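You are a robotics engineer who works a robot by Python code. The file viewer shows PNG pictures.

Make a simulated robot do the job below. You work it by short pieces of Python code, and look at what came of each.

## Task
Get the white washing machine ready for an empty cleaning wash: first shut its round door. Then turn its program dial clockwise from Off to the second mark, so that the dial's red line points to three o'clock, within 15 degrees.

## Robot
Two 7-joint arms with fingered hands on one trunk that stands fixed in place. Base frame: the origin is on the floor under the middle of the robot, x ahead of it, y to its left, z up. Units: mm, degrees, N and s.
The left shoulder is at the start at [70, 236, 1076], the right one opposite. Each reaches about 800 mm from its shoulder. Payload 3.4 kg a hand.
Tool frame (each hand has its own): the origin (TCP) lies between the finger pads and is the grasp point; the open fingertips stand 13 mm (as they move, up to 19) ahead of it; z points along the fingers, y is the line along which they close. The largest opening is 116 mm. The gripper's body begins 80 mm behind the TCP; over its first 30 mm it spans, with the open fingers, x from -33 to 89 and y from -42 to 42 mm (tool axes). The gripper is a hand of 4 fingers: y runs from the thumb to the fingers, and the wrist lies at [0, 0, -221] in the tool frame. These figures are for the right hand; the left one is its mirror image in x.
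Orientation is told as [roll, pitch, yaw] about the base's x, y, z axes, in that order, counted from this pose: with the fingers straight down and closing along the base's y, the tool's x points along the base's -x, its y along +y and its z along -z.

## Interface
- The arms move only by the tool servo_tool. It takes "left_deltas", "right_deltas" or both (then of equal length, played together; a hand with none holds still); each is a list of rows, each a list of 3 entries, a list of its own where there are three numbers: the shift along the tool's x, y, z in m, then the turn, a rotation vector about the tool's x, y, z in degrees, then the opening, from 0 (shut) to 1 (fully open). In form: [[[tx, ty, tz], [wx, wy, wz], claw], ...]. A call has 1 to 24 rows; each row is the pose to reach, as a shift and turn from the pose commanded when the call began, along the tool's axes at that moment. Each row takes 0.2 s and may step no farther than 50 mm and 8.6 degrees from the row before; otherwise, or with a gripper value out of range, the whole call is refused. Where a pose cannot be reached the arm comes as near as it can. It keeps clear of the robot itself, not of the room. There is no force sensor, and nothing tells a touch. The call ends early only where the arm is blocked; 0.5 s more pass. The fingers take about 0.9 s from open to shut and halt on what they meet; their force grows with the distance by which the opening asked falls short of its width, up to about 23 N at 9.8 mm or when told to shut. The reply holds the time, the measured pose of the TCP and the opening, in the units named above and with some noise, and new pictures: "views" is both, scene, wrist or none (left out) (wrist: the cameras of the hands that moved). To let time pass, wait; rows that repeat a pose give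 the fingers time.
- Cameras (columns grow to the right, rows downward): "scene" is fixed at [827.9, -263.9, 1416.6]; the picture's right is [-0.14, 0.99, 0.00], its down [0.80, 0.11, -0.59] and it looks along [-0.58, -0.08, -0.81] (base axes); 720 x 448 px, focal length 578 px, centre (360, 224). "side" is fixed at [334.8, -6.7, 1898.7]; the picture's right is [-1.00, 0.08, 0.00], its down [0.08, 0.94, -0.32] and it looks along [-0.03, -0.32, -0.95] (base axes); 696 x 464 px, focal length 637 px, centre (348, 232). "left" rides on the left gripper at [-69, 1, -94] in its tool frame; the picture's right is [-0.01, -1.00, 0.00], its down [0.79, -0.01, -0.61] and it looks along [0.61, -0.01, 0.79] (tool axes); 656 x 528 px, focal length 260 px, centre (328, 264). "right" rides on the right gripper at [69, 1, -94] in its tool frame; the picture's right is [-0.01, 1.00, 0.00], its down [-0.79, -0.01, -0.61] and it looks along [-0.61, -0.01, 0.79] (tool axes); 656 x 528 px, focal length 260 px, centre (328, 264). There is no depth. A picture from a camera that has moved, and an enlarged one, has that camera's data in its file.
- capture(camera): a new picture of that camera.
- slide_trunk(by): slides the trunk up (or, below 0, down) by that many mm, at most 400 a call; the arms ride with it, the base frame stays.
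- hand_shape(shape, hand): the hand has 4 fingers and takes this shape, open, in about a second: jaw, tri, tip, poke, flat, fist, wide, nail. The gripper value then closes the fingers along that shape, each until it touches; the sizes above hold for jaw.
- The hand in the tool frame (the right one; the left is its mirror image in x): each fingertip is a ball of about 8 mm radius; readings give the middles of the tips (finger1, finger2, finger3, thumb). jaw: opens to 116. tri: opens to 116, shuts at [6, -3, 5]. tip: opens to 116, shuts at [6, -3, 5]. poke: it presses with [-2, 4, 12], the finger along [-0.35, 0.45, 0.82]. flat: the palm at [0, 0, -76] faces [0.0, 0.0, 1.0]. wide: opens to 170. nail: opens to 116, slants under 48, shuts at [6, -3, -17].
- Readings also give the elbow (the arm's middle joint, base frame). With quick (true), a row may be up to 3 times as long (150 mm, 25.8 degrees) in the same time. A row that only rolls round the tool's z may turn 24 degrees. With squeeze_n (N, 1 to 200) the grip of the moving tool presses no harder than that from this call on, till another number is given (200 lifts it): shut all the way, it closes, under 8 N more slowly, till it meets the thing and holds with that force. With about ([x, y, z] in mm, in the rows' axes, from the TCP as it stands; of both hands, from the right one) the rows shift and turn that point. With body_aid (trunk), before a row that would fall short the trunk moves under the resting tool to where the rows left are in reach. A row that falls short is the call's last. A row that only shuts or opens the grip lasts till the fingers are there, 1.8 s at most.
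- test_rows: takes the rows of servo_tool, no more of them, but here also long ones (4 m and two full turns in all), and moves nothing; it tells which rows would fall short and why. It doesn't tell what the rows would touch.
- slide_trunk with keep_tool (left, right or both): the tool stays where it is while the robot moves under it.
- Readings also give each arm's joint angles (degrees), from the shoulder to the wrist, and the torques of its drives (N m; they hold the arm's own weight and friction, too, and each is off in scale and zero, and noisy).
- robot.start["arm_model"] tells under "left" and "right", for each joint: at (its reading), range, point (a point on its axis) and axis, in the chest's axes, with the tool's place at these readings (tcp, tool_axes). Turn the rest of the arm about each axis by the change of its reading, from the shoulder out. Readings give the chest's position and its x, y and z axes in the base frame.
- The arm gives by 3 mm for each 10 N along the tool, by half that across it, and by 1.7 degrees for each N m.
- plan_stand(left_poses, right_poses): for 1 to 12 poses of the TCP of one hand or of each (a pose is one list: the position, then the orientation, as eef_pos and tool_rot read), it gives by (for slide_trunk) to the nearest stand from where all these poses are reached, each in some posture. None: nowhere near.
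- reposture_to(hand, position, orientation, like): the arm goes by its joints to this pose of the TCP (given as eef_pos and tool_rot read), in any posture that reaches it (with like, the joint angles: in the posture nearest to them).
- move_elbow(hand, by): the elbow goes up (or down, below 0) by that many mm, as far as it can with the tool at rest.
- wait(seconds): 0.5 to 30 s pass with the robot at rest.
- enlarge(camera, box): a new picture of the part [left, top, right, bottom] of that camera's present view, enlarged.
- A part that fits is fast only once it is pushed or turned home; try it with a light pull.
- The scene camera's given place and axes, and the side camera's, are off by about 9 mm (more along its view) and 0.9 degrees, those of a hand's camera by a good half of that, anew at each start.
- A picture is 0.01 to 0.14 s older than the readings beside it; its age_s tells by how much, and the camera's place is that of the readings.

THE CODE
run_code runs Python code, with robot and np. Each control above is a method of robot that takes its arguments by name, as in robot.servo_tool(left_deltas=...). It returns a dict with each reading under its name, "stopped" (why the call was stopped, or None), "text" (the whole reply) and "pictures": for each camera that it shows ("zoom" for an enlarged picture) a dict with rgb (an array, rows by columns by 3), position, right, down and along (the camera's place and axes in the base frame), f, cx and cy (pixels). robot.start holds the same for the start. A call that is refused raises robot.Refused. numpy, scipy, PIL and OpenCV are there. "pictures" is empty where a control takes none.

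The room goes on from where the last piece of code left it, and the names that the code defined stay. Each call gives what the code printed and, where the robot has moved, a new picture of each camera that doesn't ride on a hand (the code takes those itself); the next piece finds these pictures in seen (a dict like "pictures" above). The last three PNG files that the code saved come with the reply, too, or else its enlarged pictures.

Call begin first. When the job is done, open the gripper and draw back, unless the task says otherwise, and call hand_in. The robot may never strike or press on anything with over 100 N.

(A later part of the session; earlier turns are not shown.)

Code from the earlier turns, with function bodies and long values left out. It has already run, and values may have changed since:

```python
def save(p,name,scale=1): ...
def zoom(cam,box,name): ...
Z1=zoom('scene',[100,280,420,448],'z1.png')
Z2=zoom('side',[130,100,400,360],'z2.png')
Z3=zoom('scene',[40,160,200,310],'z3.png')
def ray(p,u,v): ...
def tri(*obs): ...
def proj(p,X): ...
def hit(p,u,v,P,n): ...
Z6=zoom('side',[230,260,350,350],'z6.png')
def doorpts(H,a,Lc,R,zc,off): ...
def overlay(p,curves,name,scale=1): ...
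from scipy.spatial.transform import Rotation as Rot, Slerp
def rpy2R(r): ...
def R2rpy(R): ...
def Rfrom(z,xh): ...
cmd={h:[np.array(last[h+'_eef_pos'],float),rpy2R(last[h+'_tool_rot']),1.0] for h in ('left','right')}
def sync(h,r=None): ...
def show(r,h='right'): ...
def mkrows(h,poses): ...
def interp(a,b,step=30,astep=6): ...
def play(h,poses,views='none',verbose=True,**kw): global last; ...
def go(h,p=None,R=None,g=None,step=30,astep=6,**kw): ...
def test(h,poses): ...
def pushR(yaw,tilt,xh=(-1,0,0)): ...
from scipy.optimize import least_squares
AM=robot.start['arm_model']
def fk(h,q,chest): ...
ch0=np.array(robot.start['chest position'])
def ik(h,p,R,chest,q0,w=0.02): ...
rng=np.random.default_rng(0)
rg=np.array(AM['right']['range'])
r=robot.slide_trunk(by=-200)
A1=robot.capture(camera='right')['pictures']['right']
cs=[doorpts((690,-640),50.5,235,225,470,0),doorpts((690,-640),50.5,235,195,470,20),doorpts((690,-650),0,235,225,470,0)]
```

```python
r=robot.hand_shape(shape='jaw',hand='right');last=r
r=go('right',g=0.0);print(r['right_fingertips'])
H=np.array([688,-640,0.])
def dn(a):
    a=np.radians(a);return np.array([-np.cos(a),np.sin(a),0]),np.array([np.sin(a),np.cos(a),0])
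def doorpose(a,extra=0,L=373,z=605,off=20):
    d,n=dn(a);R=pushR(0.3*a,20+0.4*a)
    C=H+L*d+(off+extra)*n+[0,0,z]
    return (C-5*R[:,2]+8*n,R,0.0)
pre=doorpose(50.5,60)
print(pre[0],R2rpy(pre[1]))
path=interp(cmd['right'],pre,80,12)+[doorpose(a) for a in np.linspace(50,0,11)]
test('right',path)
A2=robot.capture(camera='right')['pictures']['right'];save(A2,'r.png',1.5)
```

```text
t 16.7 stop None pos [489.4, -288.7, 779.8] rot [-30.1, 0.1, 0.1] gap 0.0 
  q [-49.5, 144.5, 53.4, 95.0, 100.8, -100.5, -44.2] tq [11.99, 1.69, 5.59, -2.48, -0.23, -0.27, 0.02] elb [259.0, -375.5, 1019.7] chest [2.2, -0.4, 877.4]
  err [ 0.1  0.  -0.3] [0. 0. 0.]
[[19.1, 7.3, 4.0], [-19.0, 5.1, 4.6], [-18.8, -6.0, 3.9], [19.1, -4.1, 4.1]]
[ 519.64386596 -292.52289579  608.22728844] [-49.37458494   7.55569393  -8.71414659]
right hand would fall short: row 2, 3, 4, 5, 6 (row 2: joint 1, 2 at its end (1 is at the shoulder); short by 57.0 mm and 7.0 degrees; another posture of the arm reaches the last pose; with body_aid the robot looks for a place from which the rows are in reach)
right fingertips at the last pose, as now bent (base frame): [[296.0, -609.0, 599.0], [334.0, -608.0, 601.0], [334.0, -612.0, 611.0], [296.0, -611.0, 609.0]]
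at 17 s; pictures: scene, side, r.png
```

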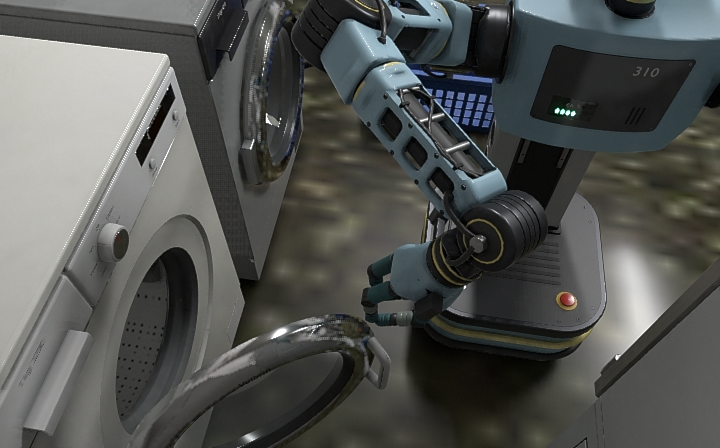

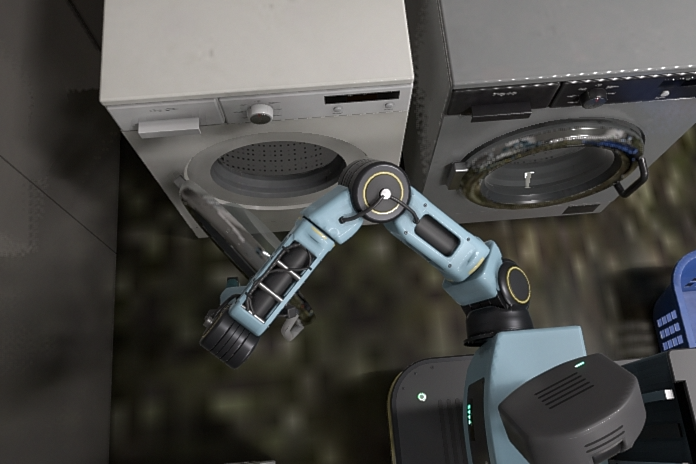

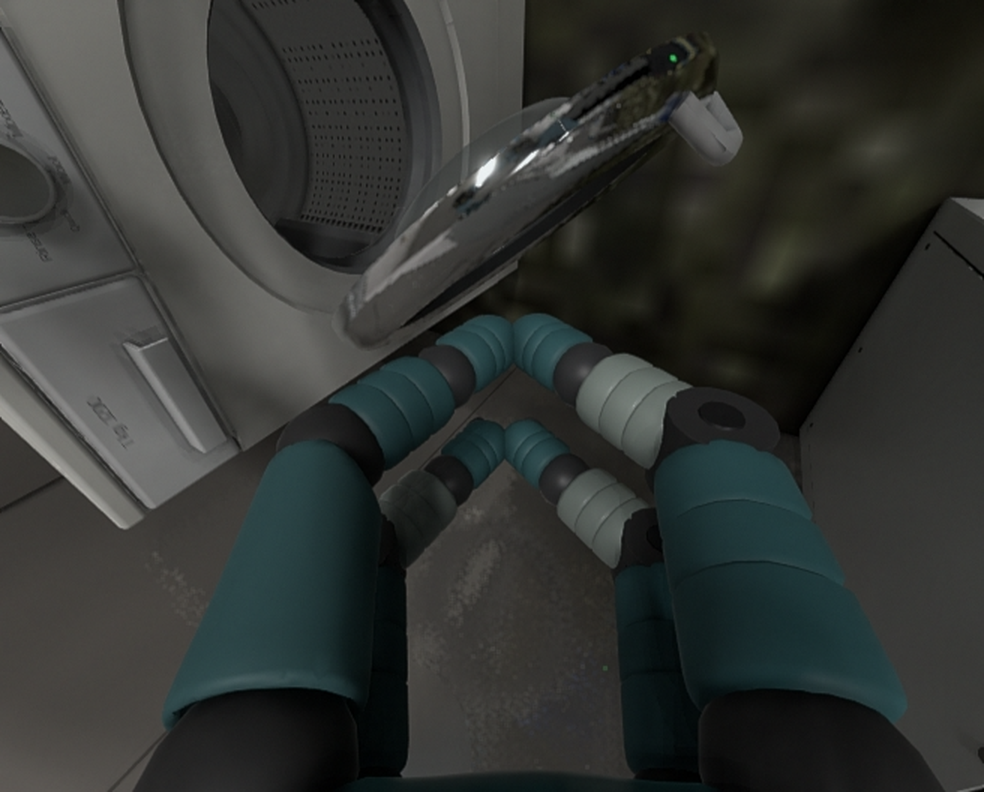

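```python
def margin(q): return np.minimum(q-rg[:,0],rg[:,1]-q)
def family(p,R,ch,n=40):
    sols=[]
    for k in range(n):
        q,e=ik('right',np.array(p),R,ch,rng.uniform(rg[:,0],rg[:,1]),0.01)
        if e<3 and not any(np.abs(q-s).max()<12 for s in sols): sols.append(q)
    return sorted(sols,key=lambda q:q[2])
ch=np.array(last['chest position'])
for p,R,_ in [pre,doorpose(35),doorpose(18),doorpose(0),([457,-637,795],pushR(0,0),0)]:
    print(np.round(p))
    for q in family(p,R,ch): print('   ',q.round(0),fk('right',q,ch)[2][3].round(0),margin(q).min().round(0))
```

```text
[ 520. -293.  608.]
    [ 100.   11. -138.   64.   97.  -98.  -41.] [ 341. -268.  907.] 9.0
    [  94.   17. -124.   64.   83. -106.  -41.] [ 339. -290.  880.] 9.0
    [  93.   17. -121.   64.  -99.  107.  139.] [ 339. -293.  876.] 8.0
    [  87.   20. -111.   64.   72. -112.  -42.] [ 335. -302.  856.] 3.0
    [ 41. -19.   8.  64. 108. 112.  80.] [ 263. -149.  703.] 3.0
    [  42.  -19.    8.   64.  -72. -112. -100.] [ 264. -149.  703.] 3.0
[ 399. -399.  608.]
    [ 111.   39. -144.  107. -102.  100.  158.] [ 287. -393.  936.] 3.0
    [  98.   48. -126.  107.   67. -112.  -26.] [ 270. -423.  889.] 3.0
    [  98.   48. -126.  107. -113.  112.  154.] [ 270. -423.  889.] 3.0
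    [ 11.  -4.   0. 107. 113. 112.  65.] [ 151. -214.  616.] 3.0
    [  11.   -4.    0.  107.  -67. -112. -115.] [ 151. -214.  616.] 3.0
    [  13.  -20.   11.  107.  -80.  -98. -119.] [ 154. -146.  632.] 3.0
    [ 12. -20.  11. 107. 100.  98.  61.] [ 154. -146.  632.] 3.0
[ 342. -494.  607.]
    [ 103.   68. -139.  119.   46. -112.  -30.] [ 193. -480.  885.] 3.0
    [ 103.   68. -139.  119. -134.  112.  150.] [ 193. -481.  885.] 3.0
    [ -55.  144.    6.  119. -109.   85.  167.] [ 269. -393.  983.] 3.0
    [-55. 144.   6. 119.  71. -85. -13.] [ 269. -393.  983.] 3.0
    [  -5.   11.    7.  119.  -54. -105. -113.] [  73. -288.  608.] 10.0
    [ -5.   7.   9. 119. 123. 102.  65.] [  75. -271.  605.] 13.0
    [-60. 128.  17. 119.  60. -99. -19.] [ 234. -445.  943.] 6.0
    [ -61.  126.   20.  119. -122.  101.  159.] [ 229. -452.  936.] 5.0
    [  3. -20.  23. 119. 105.  79.  55.] [ 108. -152.  619.] 3.0
[ 315. -607.  607.]
    [  65.   90. -103.  116.   16. -103.  -46.] [  93. -508.  860.] 12.0
    [  51.   90.  -90.  116.   16. -103.  -46.] [  93. -508.  860.] 12.0
    [ -52.  136.  -13.  116. -131.   80.  169.] [ 237. -430.  976.] 3.0
    [-51. 134. -12. 116.  48. -81. -12.] [ 233. -434.  974.] 13.0
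    [ -45.  113.   -6.  116. -145.   94.  154.] [ 165. -487.  933.] 18.0
    [ -41.   94.    1.  116. -161.  102.  137.] [ 103. -508.  873.] 3.0
    [ -32.   67.    6.  116.   -5. -105.  -68.] [  38. -487.  774.] 10.0
    [ -27.   49.   11.  116.  -21. -101.  -84.] [  15. -445.  709.] 14.0
    [-27.  48.  12. 116. 158. 101.  95.] [  14. -441.  705.] 6.0
    [-18.  22.  21. 116. 138.  88.  74.] [  19. -345.  631.] 26.0
    [ -9.   4.  29. 116. 127.  74.  61.] [  52. -266.  605.] 27.0
    [  -8.    2.   30.  116.  -54.  -73. -120.] [  56. -260.  605.] 25.0
    [ 10. -20.  49. 116. 114.  50.  46.] [ 134. -162.  621.] 3.0
    [  93.  -20.  131.  116. -105.   20. -152.] [ 335. -161.  872.] 3.0
    [ 93. -20. 131. 116.  75. -20.  28.] [ 335. -161.  872.] 3.0
    [105.  -7. 144. 116.  72. -36.  17.] [ 340. -220.  928.] 3.0
[ 457 -637  795]
    [ 121.   67. -144.   94.   19. -107.  -63.] [ 187. -480.  921.] 3.0
    [ 120.   67. -143.   94. -161.  107.  117.] [ 186. -480.  920.] 3.0
    [  87.   74. -101.   94.    3. -110.  -75.] [ 171. -490.  868.] 5.0
    [  46.   71.  -52.   94.  -12. -109.  -87.] [ 161. -486.  816.] 6.0
    [  24.   57.  -17.   94.  -32. -103. -102.] [ 159. -459.  746.] 12.0
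    [-45. 144.  -3.  94.  54. -90. -40.] [ 246. -397. 1014.] 3.0
    [ -45.  141.   -1.   94. -129.   92.  139.] [ 239. -408. 1008.] 6.0
    [ 24.  19.  16.  94. 111.  76.  56.] [ 199. -332.  656.] 39.0
    [  24.   17.   18.   94.  -71.  -74. -124.] [ 202. -324.  654.] 40.0
    [ -51.  120.   22.   94. -151.  104.  124.] [ 199. -466.  950.] 11.0
    [  32.    1.   32.   94.  -86.  -59. -128.] [ 235. -256.  660.] 24.0
    [ -63.  111.   41.   94.   17. -108.  -65.] [ 184. -482.  913.] 3.0
    [ 41. -10.  44.  94.  80.  46.  53.] [ 264. -207.  685.] 13.0
    [  48.  -16.   54.   94. -111.  -37. -123.] [ 282. -181.  711.] 7.0
    [101. -20. 118.  94. 123. -31. -38.] [ 333. -165.  916.] 3.0
    [101. -20. 118.  94. -57.  31. 142.] [ 333. -165.  916.] 3.0
    [121.  -3. 144.  94.  91. -54. -28.] [ 317. -237.  998.] 3.0
at 17 s; pictures: none, as the robot has not moved
```

```python
r=robot.slide_trunk(by=200);last=r;show(r);sync('right');sync('left')
ch=np.array(last['chest position']);q0=np.array(last['right_joint angles'])
pT=np.array([500,-300,965.]);RT=pushR(5,58)
qT,e=ik('right',pT,RT,ch,np.array([115,30,-130,85,95,-100,-44.]));print(qT.round(0),e)
for t in np.linspace(0,1,9):
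    P,Q,pts,_=fk('right',q0+(qT-q0)*t,ch);print(P.round(0),pts[3].round(0),pts[5].round(0))
```

```text
t 19.6 stop None pos [490.4, -288.0, 980.2] rot [-30.1, 0.1, 0.1] gap 0.0 
  q [-49.5, 144.5, 53.9, 94.8, 100.8, -101.0, -44.3] tq [12.24, 2.31, 5.97, -2.79, -0.16, -0.35, -0.05] elb [258.5, -376.0, 1214.3] chest [4.2, -0.2, 1074.4]
[ 125.   35. -125.   90.   98. -103.  -46.] 0.0016098679118771947
[ 490. -287.  983.] [ 262. -374. 1216.] [ 490. -176. 1174.]
[ 451. -440. 1030.] [ 181. -431. 1233.] [ 469. -332. 1223.]
[ 384. -530. 1010.] [ 113. -476. 1201.] [ 417. -462. 1218.]
[ 351. -543.  940.] [  83. -502. 1138.] [ 386. -530. 1159.]
[ 367. -489.  873.] [ 101. -508. 1076.] [ 405. -522. 1089.]
[ 409. -401.  845.] [ 157. -494. 1044.] [ 458. -450. 1056.]
[ 447. -321.  856.] [ 223. -464. 1058.] [ 503. -343. 1069.]
[ 475. -283.  894.] [ 269. -421. 1116.] [ 517. -244. 1108.]
[ 500. -300.  965.] [ 275. -372. 1199.] [ 510. -183. 1153.]
at 20 s; pictures: scene, side
```

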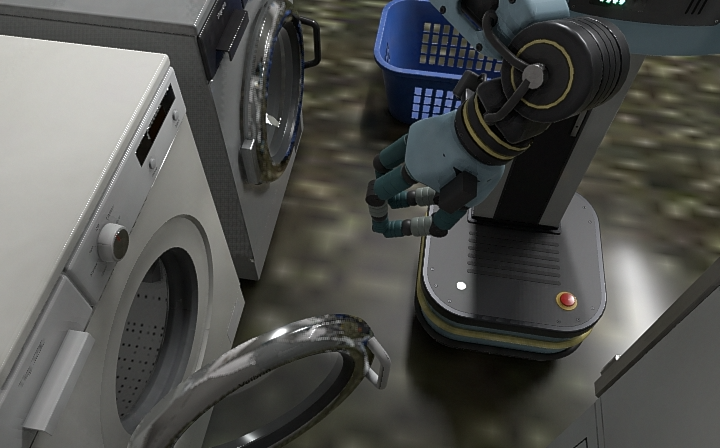

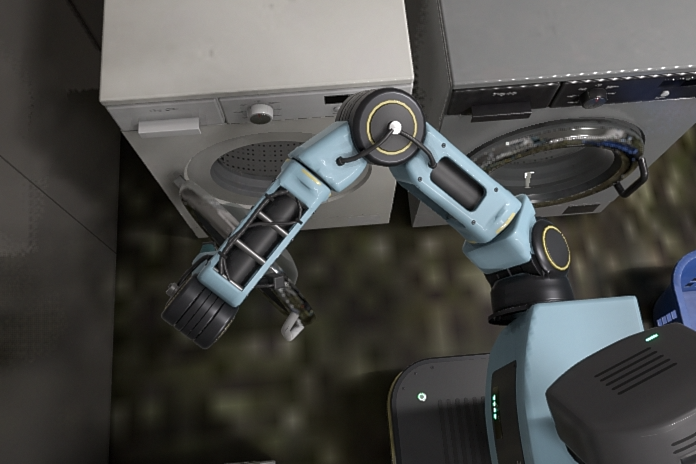

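```python
def repost(h,p,R,like):
    global last
    r=robot.reposture_to(hand=h,position=[float(x) for x in p],orientation=[float(x) for x in R2rpy(R)],like=[float(x) for x in like]);last=r;show(r,h)
    cmd[h][0]=np.array(p,float);cmd[h][1]=R;return r
try:
    r=repost('right',pT,RT,qT)
except robot.Refused as e: print('refused',e)
```

```text
t 24.2 stop None pos [499.6, -301.1, 965.4] rot [-32.0, 2.3, -1.4] gap 0.0 
  q [125.6, 34.7, -125.4, 90.4, 98.1, -102.5, -45.8] tq [12.79, -1.72, 5.52, -2.59, -0.14, -0.22, -0.02] elb [272.3, -372.2, 1199.9] chest [2.1, -0.8, 1076.8]
at 24 s; pictures: scene, side
```

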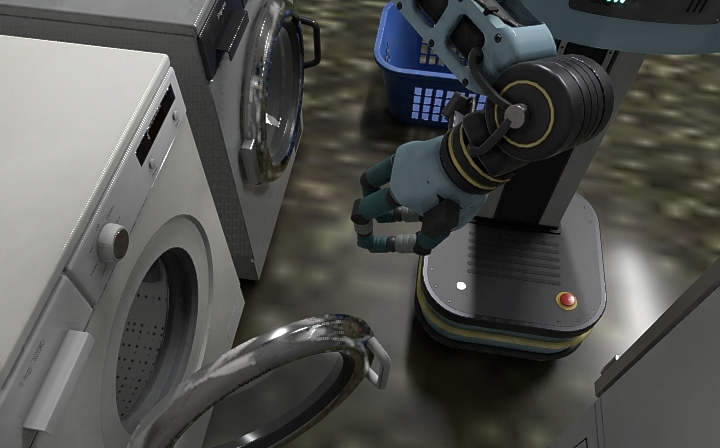

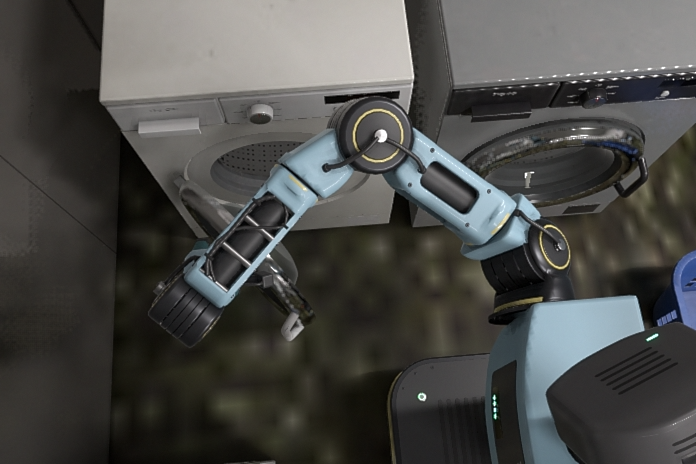

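```python
A3=robot.capture(camera='right')['pictures']['right']
r=robot.slide_trunk(by=-200);last=r;show(r);sync('right');sync('left')
A4=robot.capture(camera='right')['pictures']['right']
def doorpose(a,extra=0,L=373,z=605,off=20):
    d,n=dn(a);R=pushR(0.25*a,np.interp(a,[0,10,25,50],[20,32,43,43]))
    C=H+L*d+(off+extra)*n+[0,0,z]
    return (C-5*R[:,2]+8*n,R,0.0)
pre=doorpose(50.5,60)
path=interp(cmd['right'],pre,80,12)+[doorpose(a) for a in np.linspace(50,-3,16)]
test('right',path)
save(A3,'a3.png',1.5);save(A4,'a4.png',1.5)
```

```text
t 27.2 stop None pos [498.6, -300.8, 765.6] rot [-31.9, 2.3, -1.4] gap 0.0 
  q [125.6, 34.6, -125.5, 90.4, 98.1, -102.2, -45.7] tq [12.01, -0.93, 5.57, -2.16, -0.26, -0.21, 0.0] elb [274.8, -373.0, 1002.6] chest [2.0, 1.2, 878.7]
every row is in reach
right fingertips at the last pose, as now bent (base frame): [[297.0, -629.0, 598.0], [335.0, -628.0, 601.0], [335.0, -631.0, 610.0], [297.0, -631.0, 608.0]]
at 27 s; pictures: scene, side, a3.png, a4.png
```

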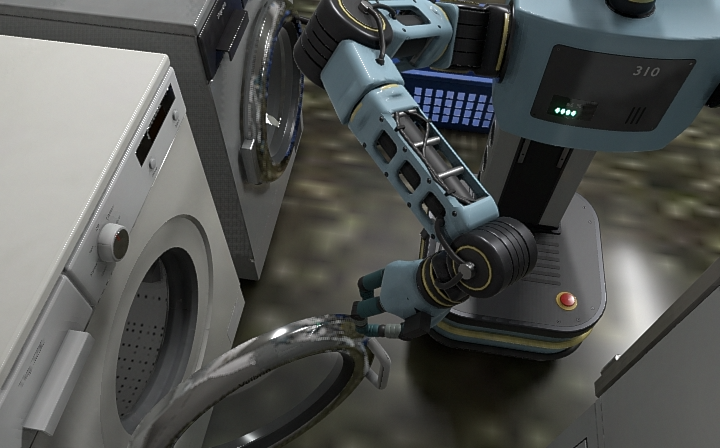

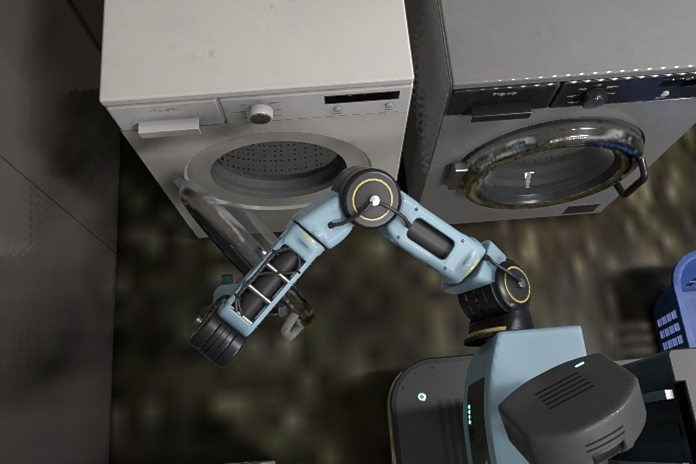

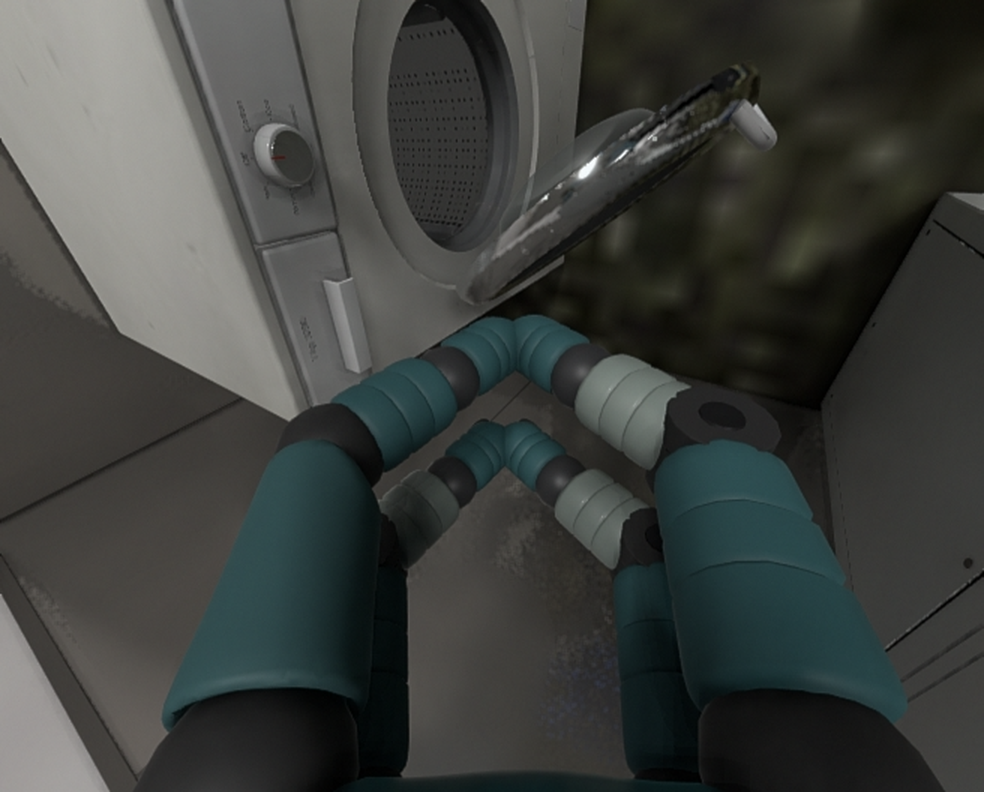

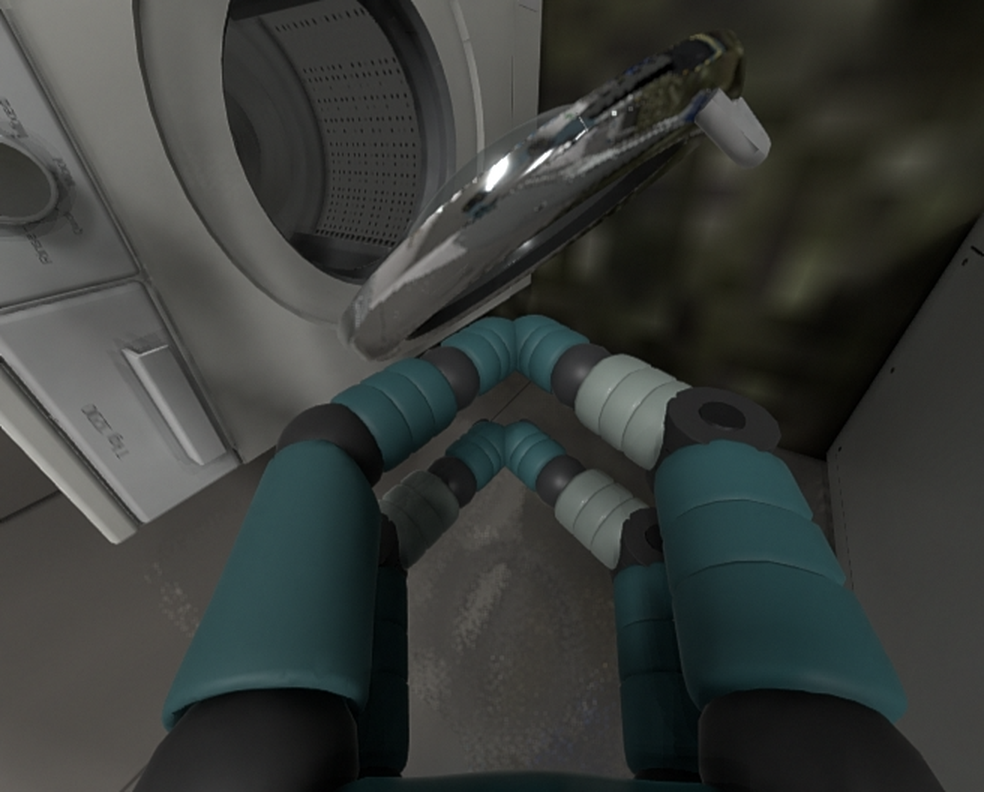

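```python
def s15(p,u,v): return (p,u/1.5,v/1.5)
print('post base',tri(s15(A3,738,108),s15(A4,706,102),(Z6,375,265),s15(A2,681,105)))
print('drawer corner',tri(s15(A3,335,230),s15(A4,140,277),s15(A2,139,272)))
print('dial',tri(s15(A3,290,157),(Z3,362,251),(Z2,339,33),s15(A4,12,181)))
r=go('right',pre[0],pre[1],0.0,step=20)
A5=robot.capture(camera='right')['pictures']['right']
d,n=dn(50.5);C=H+373*d+20*n+[0,0,605]
cs=[doorpts((688,-640),50.5,235,225,470,0),doorpts((688,-640),50.5,235,195,470,20),[C]]
overlay(A5,cs,'o1.png',1.5);
```

```text
post base (array([ 423.8, -289.1,  555.6]), [1.5, 0.7, 1.6, 1.1])
drawer corner (array([ 534.4, -666.4,  729.6]), [0.0, 0.6, 0.6])
dial (array([ 456.2, -632.7,  781.4]), [4.4, 6.3, 3.1, 6.8])
t 29.3 stop None pos [521.5, -291.0, 608.9] rot [-46.8, 6.2, -6.8] gap 0.0 
  q [100.6, 15.6, -132.4, 68.6, 91.5, -98.7, -39.2] tq [14.38, 0.28, 4.4, -2.17, -0.33, -0.44, 0.06] elb [338.0, -289.9, 904.8] chest [2.7, 0.7, 875.6]
  err [2.1 1.6 0.5] [-0.1 -0.1 -0.1]
at 29 s; pictures: scene, side, o1.png
```

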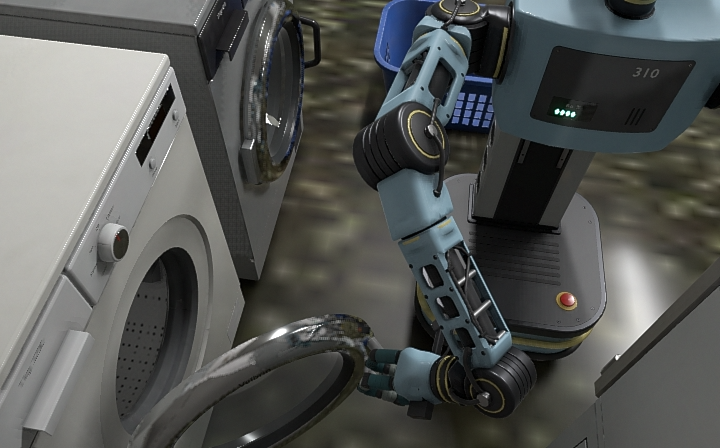

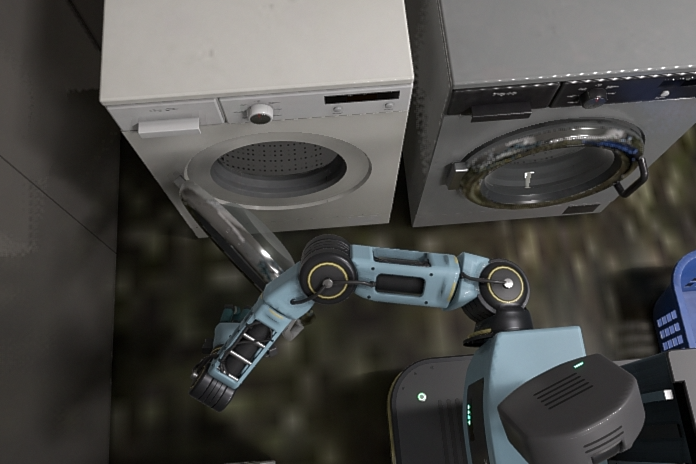

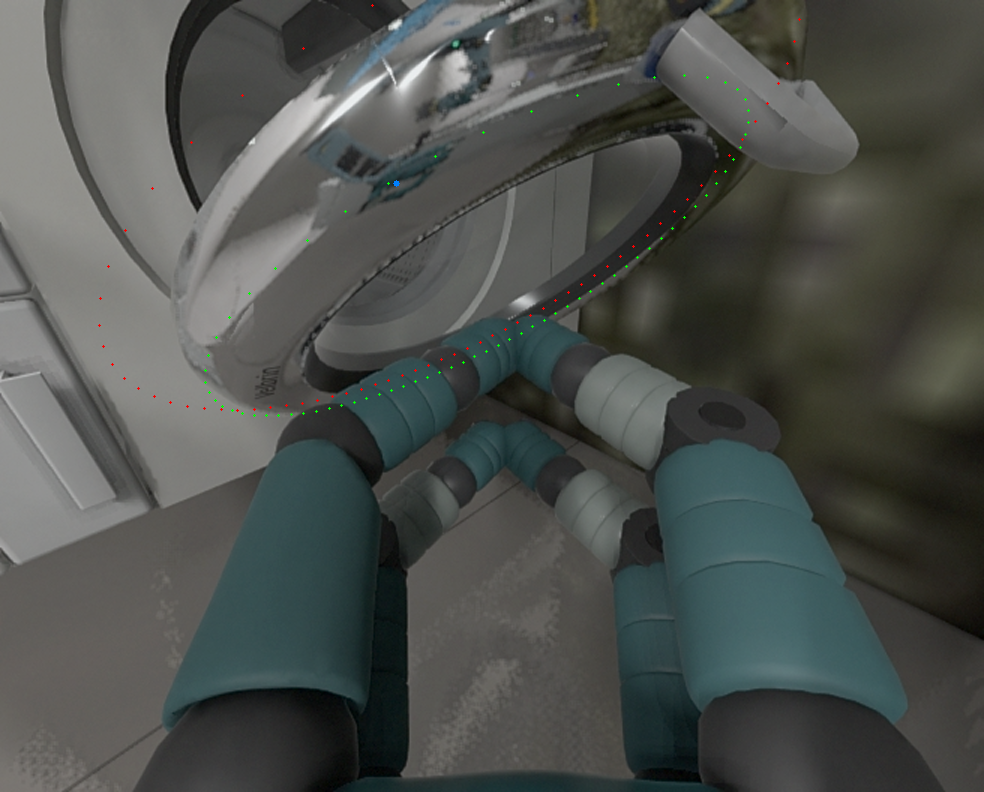

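```python
d,n=dn(50.5);Pf=H+20*n
def dc(p,u,v,off=20):
    X=hit(p,u,v,H+off*n,n);return np.array([(X-H)@d,X[2]])
pts=[dc(*s15(A5,u,v)) for u,v in [(303,375),(310,335),(350,293),(400,250),(450,213),(500,185),(560,155),(620,130),(680,120),(712,135),(722,165)]]
print(np.round(pts))
def circ(pts):
    pts=np.array(pts);s=least_squares(lambda c:np.hypot(*(pts-c[:2]).T)-c[2],[235,470,160]);return s.x.round(1),s.fun.round(1)
print(circ(pts))
pts=[dc(Z1,u,v) for u,v in [(165,440),(200,395),(260,345),(330,305),(400,265),(470,235),(540,225),(572,250),(565,300),(500,370),(420,425)]]
print(circ(pts))
print('post',dc(*s15(A5,670,52)),'logo',dc(*s15(A5,264,382)),dc(Z1,349,290))
print(tri(s15(A5,264,382),(Z1,349,290)),tri(s15(A5,670,50),s15(A3,738,108),s15(A4,706,102)))
```

```text
[[199. 611.]
 [265. 616.]
 [303. 603.]
 [334. 589.]
 [357. 574.]
 [372. 557.]
 [388. 536.]
 [402. 512.]
 [411. 474.]
 [407. 427.]
 [389. 364.]]
(array([244.3, 448.9, 167.6]), array([ 0.6,  0.9, -2. , -1.5,  0.4, -0.2,  0.5,  2.4,  1.3, -3. ,  0.5]))
(array([232.7, 488.1, 161.6]), array([ 3.8,  4.4,  1.3, -8.5, -4.1,  1.7,  2.8, -1.7,  4.7,  2.5, -6.9]))
post [431.40325954 523.76841055] logo [208.05818106 635.55469617] [232.69573753 646.53716453]
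(array([ 558.2, -446.6,  641.4]), [4.7, 4.7]) (array([ 423.8, -295.1,  518.8]), [3.9, 2.0, 2.1])
at 29 s; pictures: none, as the robot has not moved
```

```python
dp=lambda a,extra=0: doorpose(a,extra,z=595)
path=interp(cmd['right'],dp(50.5),8)+[dp(a) for a in np.arange(49,25,-1.5)]
r=play('right',path)
print(r['right_fingertips'])
A6=robot.capture(camera='right')['pictures']['right'];save(A6,'r.png',1.5)
```

```text
t 34.7 stop None pos [368.6, -443.9, 598.5] rot [-47.0, 3.6, -3.7] gap 0.0 
  q [108.9, 65.2, -135.4, 119.1, 60.5, -103.4, -32.1] tq [8.47, -1.99, 5.22, 0.26, -0.24, -0.47, 0.0] elb [204.8, -475.0, 896.9] chest [2.1, 0.2, 873.5]
  err [1.5 1.  0.1] [-0.1  0.3 -0.2]
[[19.1, 7.3, 4.0], [-19.2, 3.6, 4.0], [-18.9, -5.0, 3.7], [18.3, -2.6, 3.2]]
at 35 s; pictures: scene, side, r.png
```

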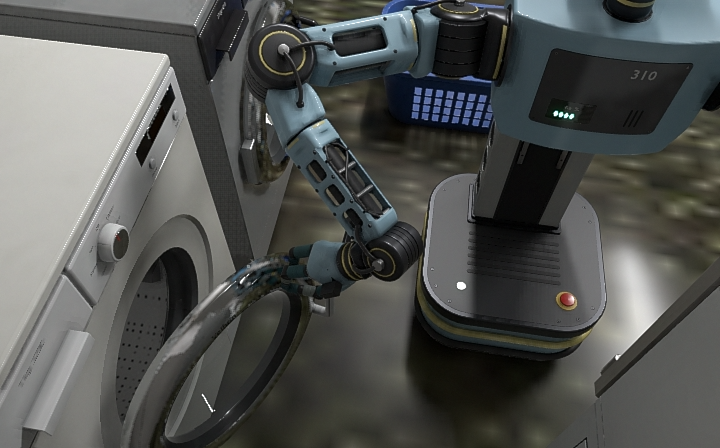

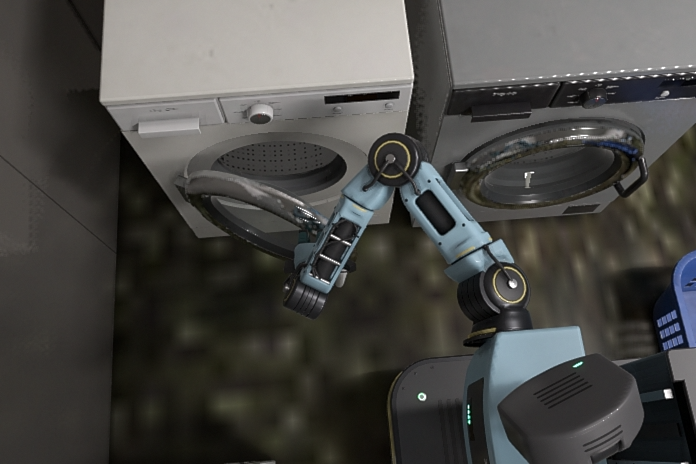

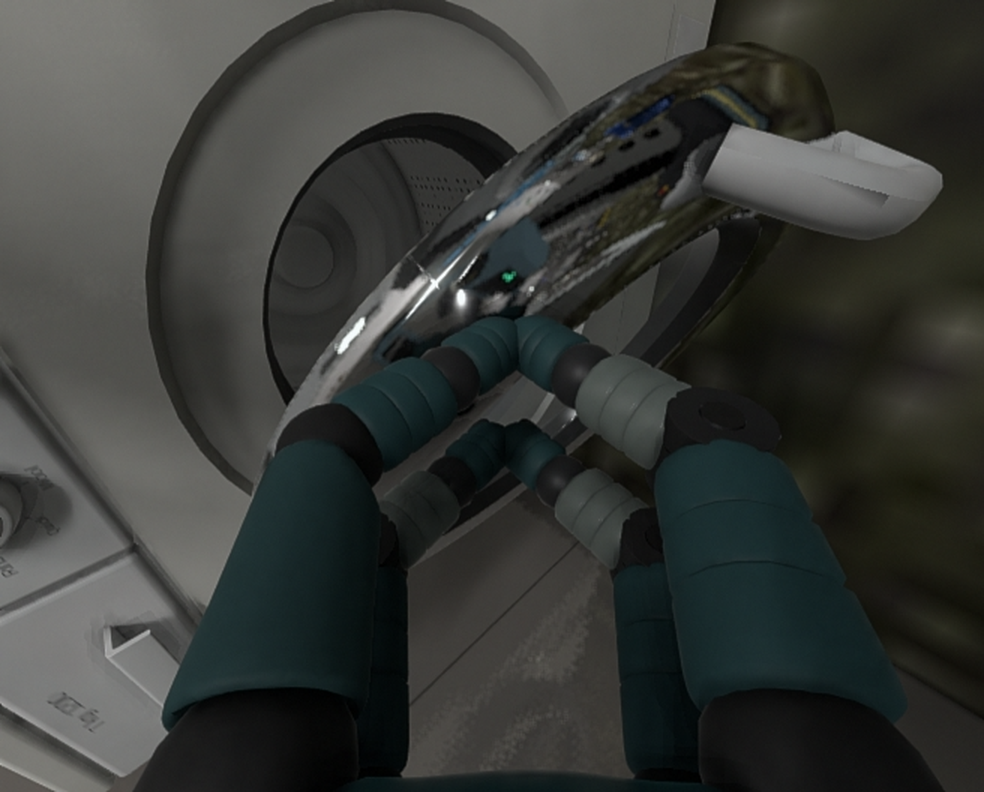

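```python
path=[dp(a) for a in np.arange(25,4.9,-1.25)]
r=play('right',path)
print(r['right_fingertips'])
A7=robot.capture(camera='right')['pictures']['right'];save(A7,'r.png',1.5)
Z=zoom('scene',[90,180,330,448],'z1.png')
```

```text
t 38.8 stop None pos [319.9, -574.2, 595.7] rot [-64.2, 0.4, -1.2] gap 0.0 
  q [103.1, 87.8, -138.7, 120.0, 24.0, -105.2, -44.6] tq [5.37, -1.64, 5.8, 1.18, -0.48, -0.54, -0.09] elb [103.9, -509.8, 856.7] chest [2.6, -0.4, 871.5]
  err [ 0.9  0.9 -1.5] [-0.2 -0.1 -0.2]
[[19.1, 7.3, 4.0], [-19.1, 5.2, 4.6], [-19.3, -6.0, 3.0], [17.9, -3.4, 3.4]]
z1.png (448, 720, 3) 967.0 601.8 73.6
at 39 s; pictures: scene, side, r.png, z1.png
```

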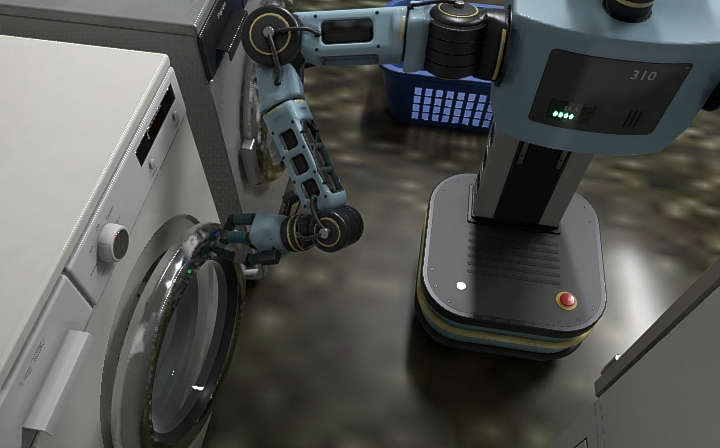

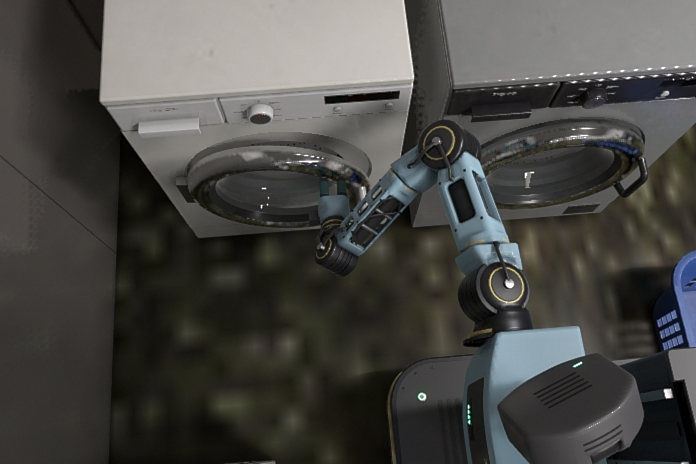

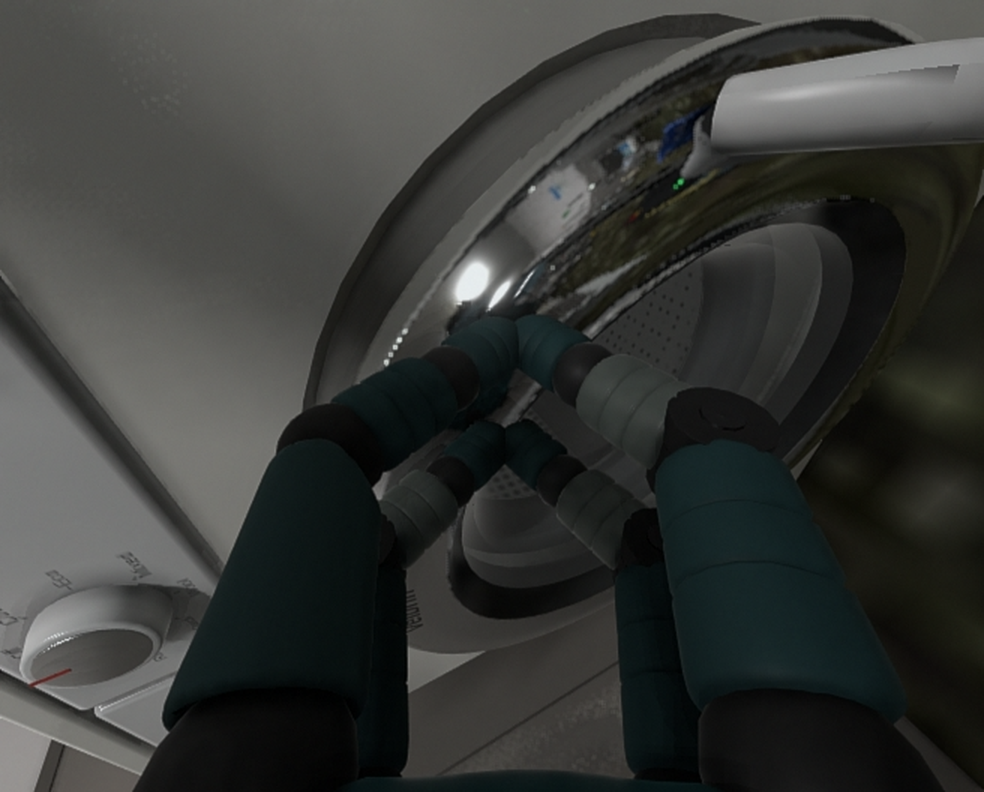

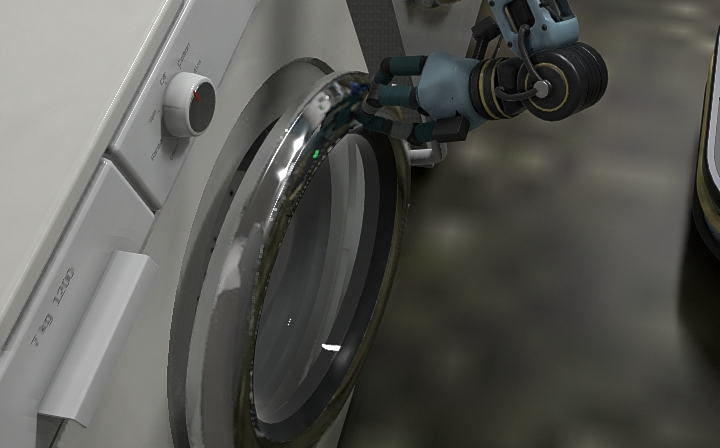

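```python
def jac(q,ch):
    P,Q,pts,axs=fk('right',q,ch)
    return np.vstack([np.cross(axs,(P-pts)/1000).T,axs.T])
def brief(r):
    e=np.array(r['right_eef_pos'])-cmd['right'][0]
    er=Rot.from_matrix(rpy2R(r['right_tool_rot'])@cmd['right'][1].T).as_rotvec(degrees=True)
    print('cmd',cmd['right'][0].round(1),'err',e.round(1),er.round(1),'tq',r['right_joint torques'],'tips',np.array(r['right_fingertips']).round(0).tolist(),r['stopped'])
    return e
Rp=pushR(0,12)
r=go('right',[315,-578,602],Rp,step=4,astep=3,verbose=False);brief(r);show(r)
for y in np.arange(-584,-640,-5):
    r=go('right',[312,y,602],Rp,step=3,verbose=False);e=brief(r)
    tips=np.array(r['right_fingertips'])
    if e[1]>4 or tips[:,2].min()<0: break
A8=robot.capture(camera='right')['pictures']['right'];save(A8,'r.png',1.5)
Z=zoom('scene',[90,180,330,448],'z1.png')
```

```text
cmd [ 315. -578.  602.] err [2.5 0.8 0. ] [0.  0.  0.1] tq [5.5, -0.7, 5.13, 0.83, -0.33, -0.69, 0.02] tips [[19.0, 7.0, 4.0], [-19.0, 4.0, 4.0], [-20.0, -5.0, 4.0], [19.0, -2.0, 3.0]] None
t 40.3 stop None pos [317.5, -577.2, 602.0] rot [-78.0, 0.0, 0.1] gap 0.0 
  q [94.3, 80.6, -138.9, 117.2, 16.9, -113.8, -37.0] tq [5.5, -0.7, 5.13, 0.83, -0.33, -0.69, 0.02] elb [136.5, -499.7, 850.5] chest [1.3, 0.4, 865.3]
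cmd [ 312. -584.  602.] err [0.6 0.7 0.2] [0.  0.  0.1] tq [5.15, 0.32, 5.26, 0.68, -0.46, -0.54, -0.07] tips [[19.0, 7.0, 4.0], [-19.0, 4.0, 4.0], [-20.0, -5.0, 4.0], [19.0, -2.0, 3.0]] None
cmd [ 312. -589.  602.] err [ 3.5 -0.3 -0.9] [-0.1 -0.   0.1] tq [5.95, 0.25, 4.83, 1.37, -0.49, -0.63, -0.01] tips [[19.0, 7.0, 4.0], [-19.0, 4.0, 4.0], [-20.0, -5.0, 4.0], [19.0, -2.0, 3.0]] None
cmd [ 312. -594.  602.] err [ 0.5 -0.2 -0.8] [-0.   0.1  0.1] tq [5.99, 0.37, 5.2, 0.88, -0.51, -0.53, -0.04] tips [[19.0, 7.0, 4.0], [-19.0, 4.0, 4.0], [-20.0, -5.0, 4.0], [19.0, -2.0, 3.0]] None
cmd [ 312. -599.  602.] err [ 2.2 -0.6 -2.1] [0.  0.  0.1] tq [4.65, 0.3, 4.85, 0.62, -0.5, -0.52, -0.01] tips [[19.0, 7.0, 4.0], [-19.0, 4.0, 4.0], [-20.0, -5.0, 4.0], [19.0, -2.0, 3.0]] None
cmd [ 312. -604.  602.] err [ 2.   1.  -0.5] [0.  0.  0.1] tq [5.26, 0.25, 4.92, 0.75, -0.43, -0.55, 0.0] tips [[19.0, 7.0, 4.0], [-19.0, 4.0, 4.0], [-20.0, -5.0, 4.0], [19.0, -2.0, 3.0]] None
cmd [ 312. -609.  602.] err [ 1.4  0.4 -1.4] [0.  0.  0.1] tq [4.34, 0.38, 5.27, 0.55, -0.53, -0.5, -0.03] tips [[19.0, 7.0, 4.0], [-19.0, 4.0, 4.0], [-20.0, -5.0, 4.0], [19.0, -2.0, 3.0]] None
cmd [ 312. -614.  602.] err [ 1.3  4.8 -0.6] [0.  0.  0.3] tq [5.5, 1.46, 5.81, -1.81, -1.03, -0.67, -0.04] tips [[19.0, 7.0, 4.0], [-19.0, 5.0, 4.0], [-19.0, -4.0, 3.0], [19.0, -2.0, 3.0]] None
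z1.png (448, 720, 3) 967.0 601.8 73.6
at 46 s; pictures: scene, side, r.png, z1.png
```

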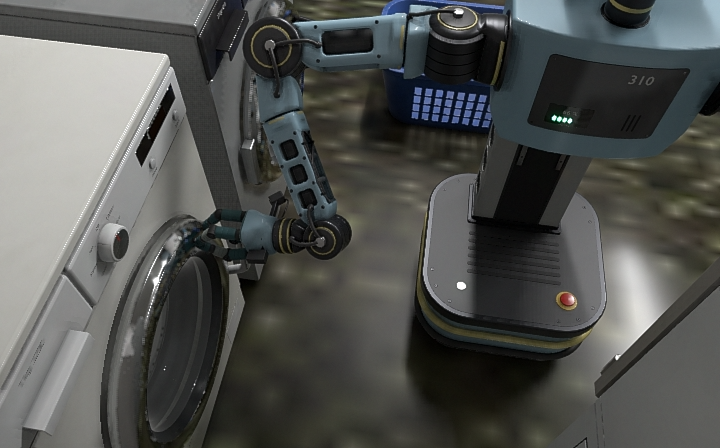

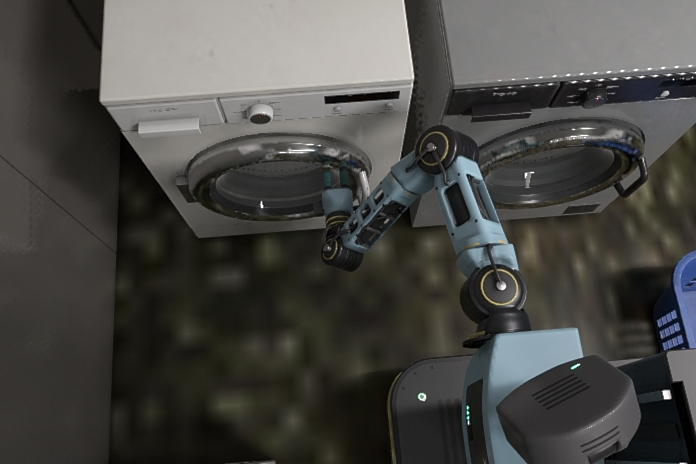

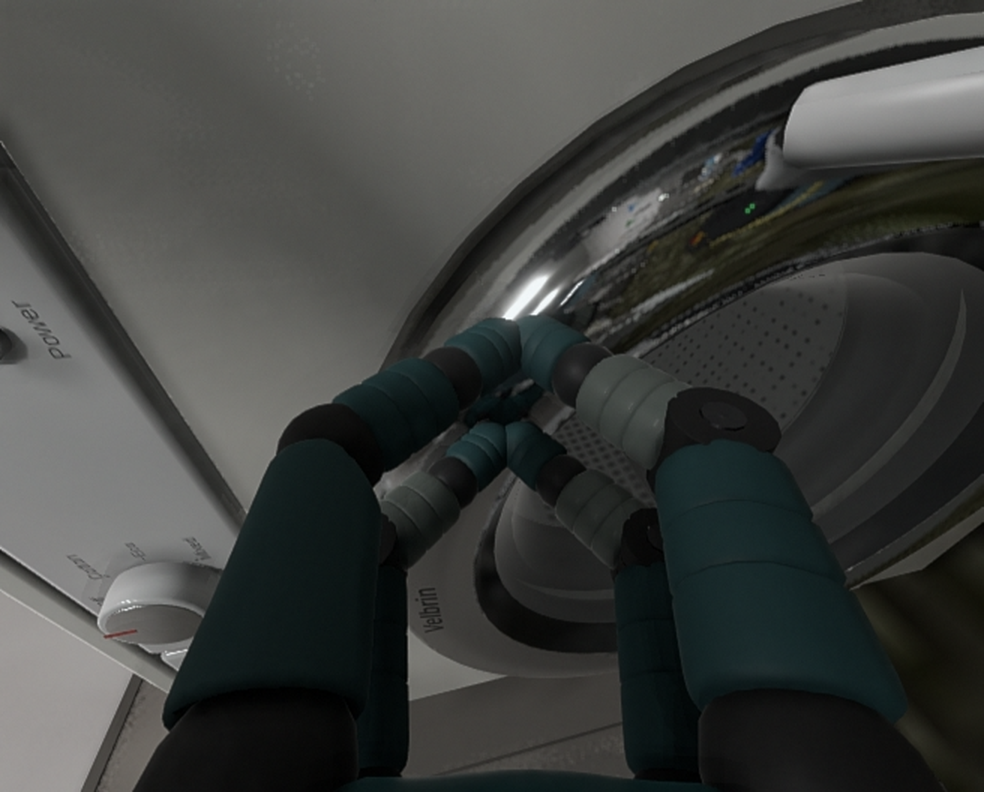

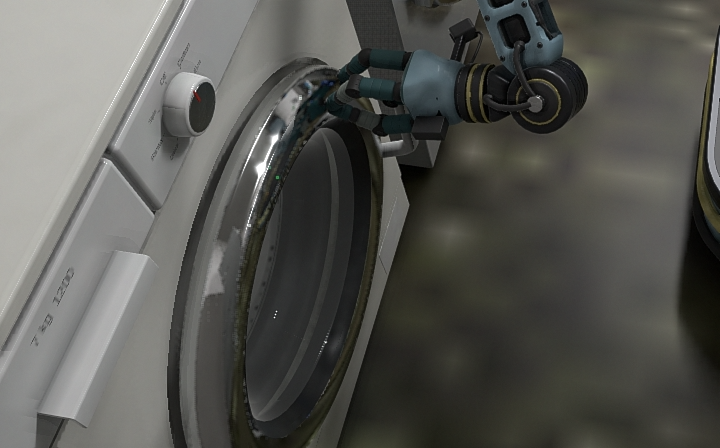

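```python
prev=4.8
for y in np.arange(-616,-640,-2):
    r=go('right',[312,y,602],Rp,step=3,verbose=False);e=brief(r)
    tips=np.array(r['right_fingertips'])
    if e[1]>12 or tips[:,2].min()<-4 or e[1]<prev-3: break
    prev=e[1]
A9=robot.capture(camera='right')['pictures']['right'];save(A9,'r.png',1.5)
Z=zoom('scene',[90,180,330,448],'z1.png')
```

```text
cmd [ 312. -616.  602.] err [ 1.4  6.3 -0.1] [-0.1 -0.   0.5] tq [4.74, 2.47, 5.24, -3.0, -0.78, -0.88, 0.02] tips [[19.0, 7.0, 4.0], [-19.0, 5.0, 4.0], [-19.0, -4.0, 3.0], [19.0, -2.0, 3.0]] None
cmd [ 312. -618.  602.] err [1.3 6.8 2.3] [-0.1 -0.   0.6] tq [4.22, 2.7, 4.97, -4.05, -0.78, -0.89, 0.05] tips [[19.0, 7.0, 4.0], [-19.0, 6.0, 4.0], [-19.0, -3.0, 2.0], [19.0, -2.0, 3.0]] None
cmd [ 312. -620.  602.] err [1.3 8.6 2.4] [0.1 0.  0.8] tq [5.05, 3.32, 5.05, -6.06, -0.99, -0.79, 0.05] tips [[19.0, 7.0, 4.0], [-19.0, 6.0, 4.0], [-19.0, -3.0, 2.0], [19.0, -2.0, 3.0]] None
cmd [ 312. -622.  602.] err [ 1.3 10.4  2.6] [0.1 0.1 0.8] tq [6.39, 4.56, 6.01, -6.8, -1.54, -0.94, 0.05] tips [[19.0, 7.0, 4.0], [-19.0, 6.0, 4.0], [-19.0, -3.0, 2.0], [19.0, -2.0, 3.0]] None
cmd [ 312. -624.  602.] err [ 1.3 12.3  2.6] [0.1 0.  0.9] tq [5.44, 4.8, 6.12, -7.95, -1.58, -0.67, 0.01] tips [[19.0, 7.0, 4.0], [-19.0, 6.0, 4.0], [-19.0, -3.0, 2.0], [19.0, -2.0, 3.0]] None
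z1.png (448, 720, 3) 967.0 601.8 73.6
at 49 s; pictures: scene, side, r.png, z1.png
```

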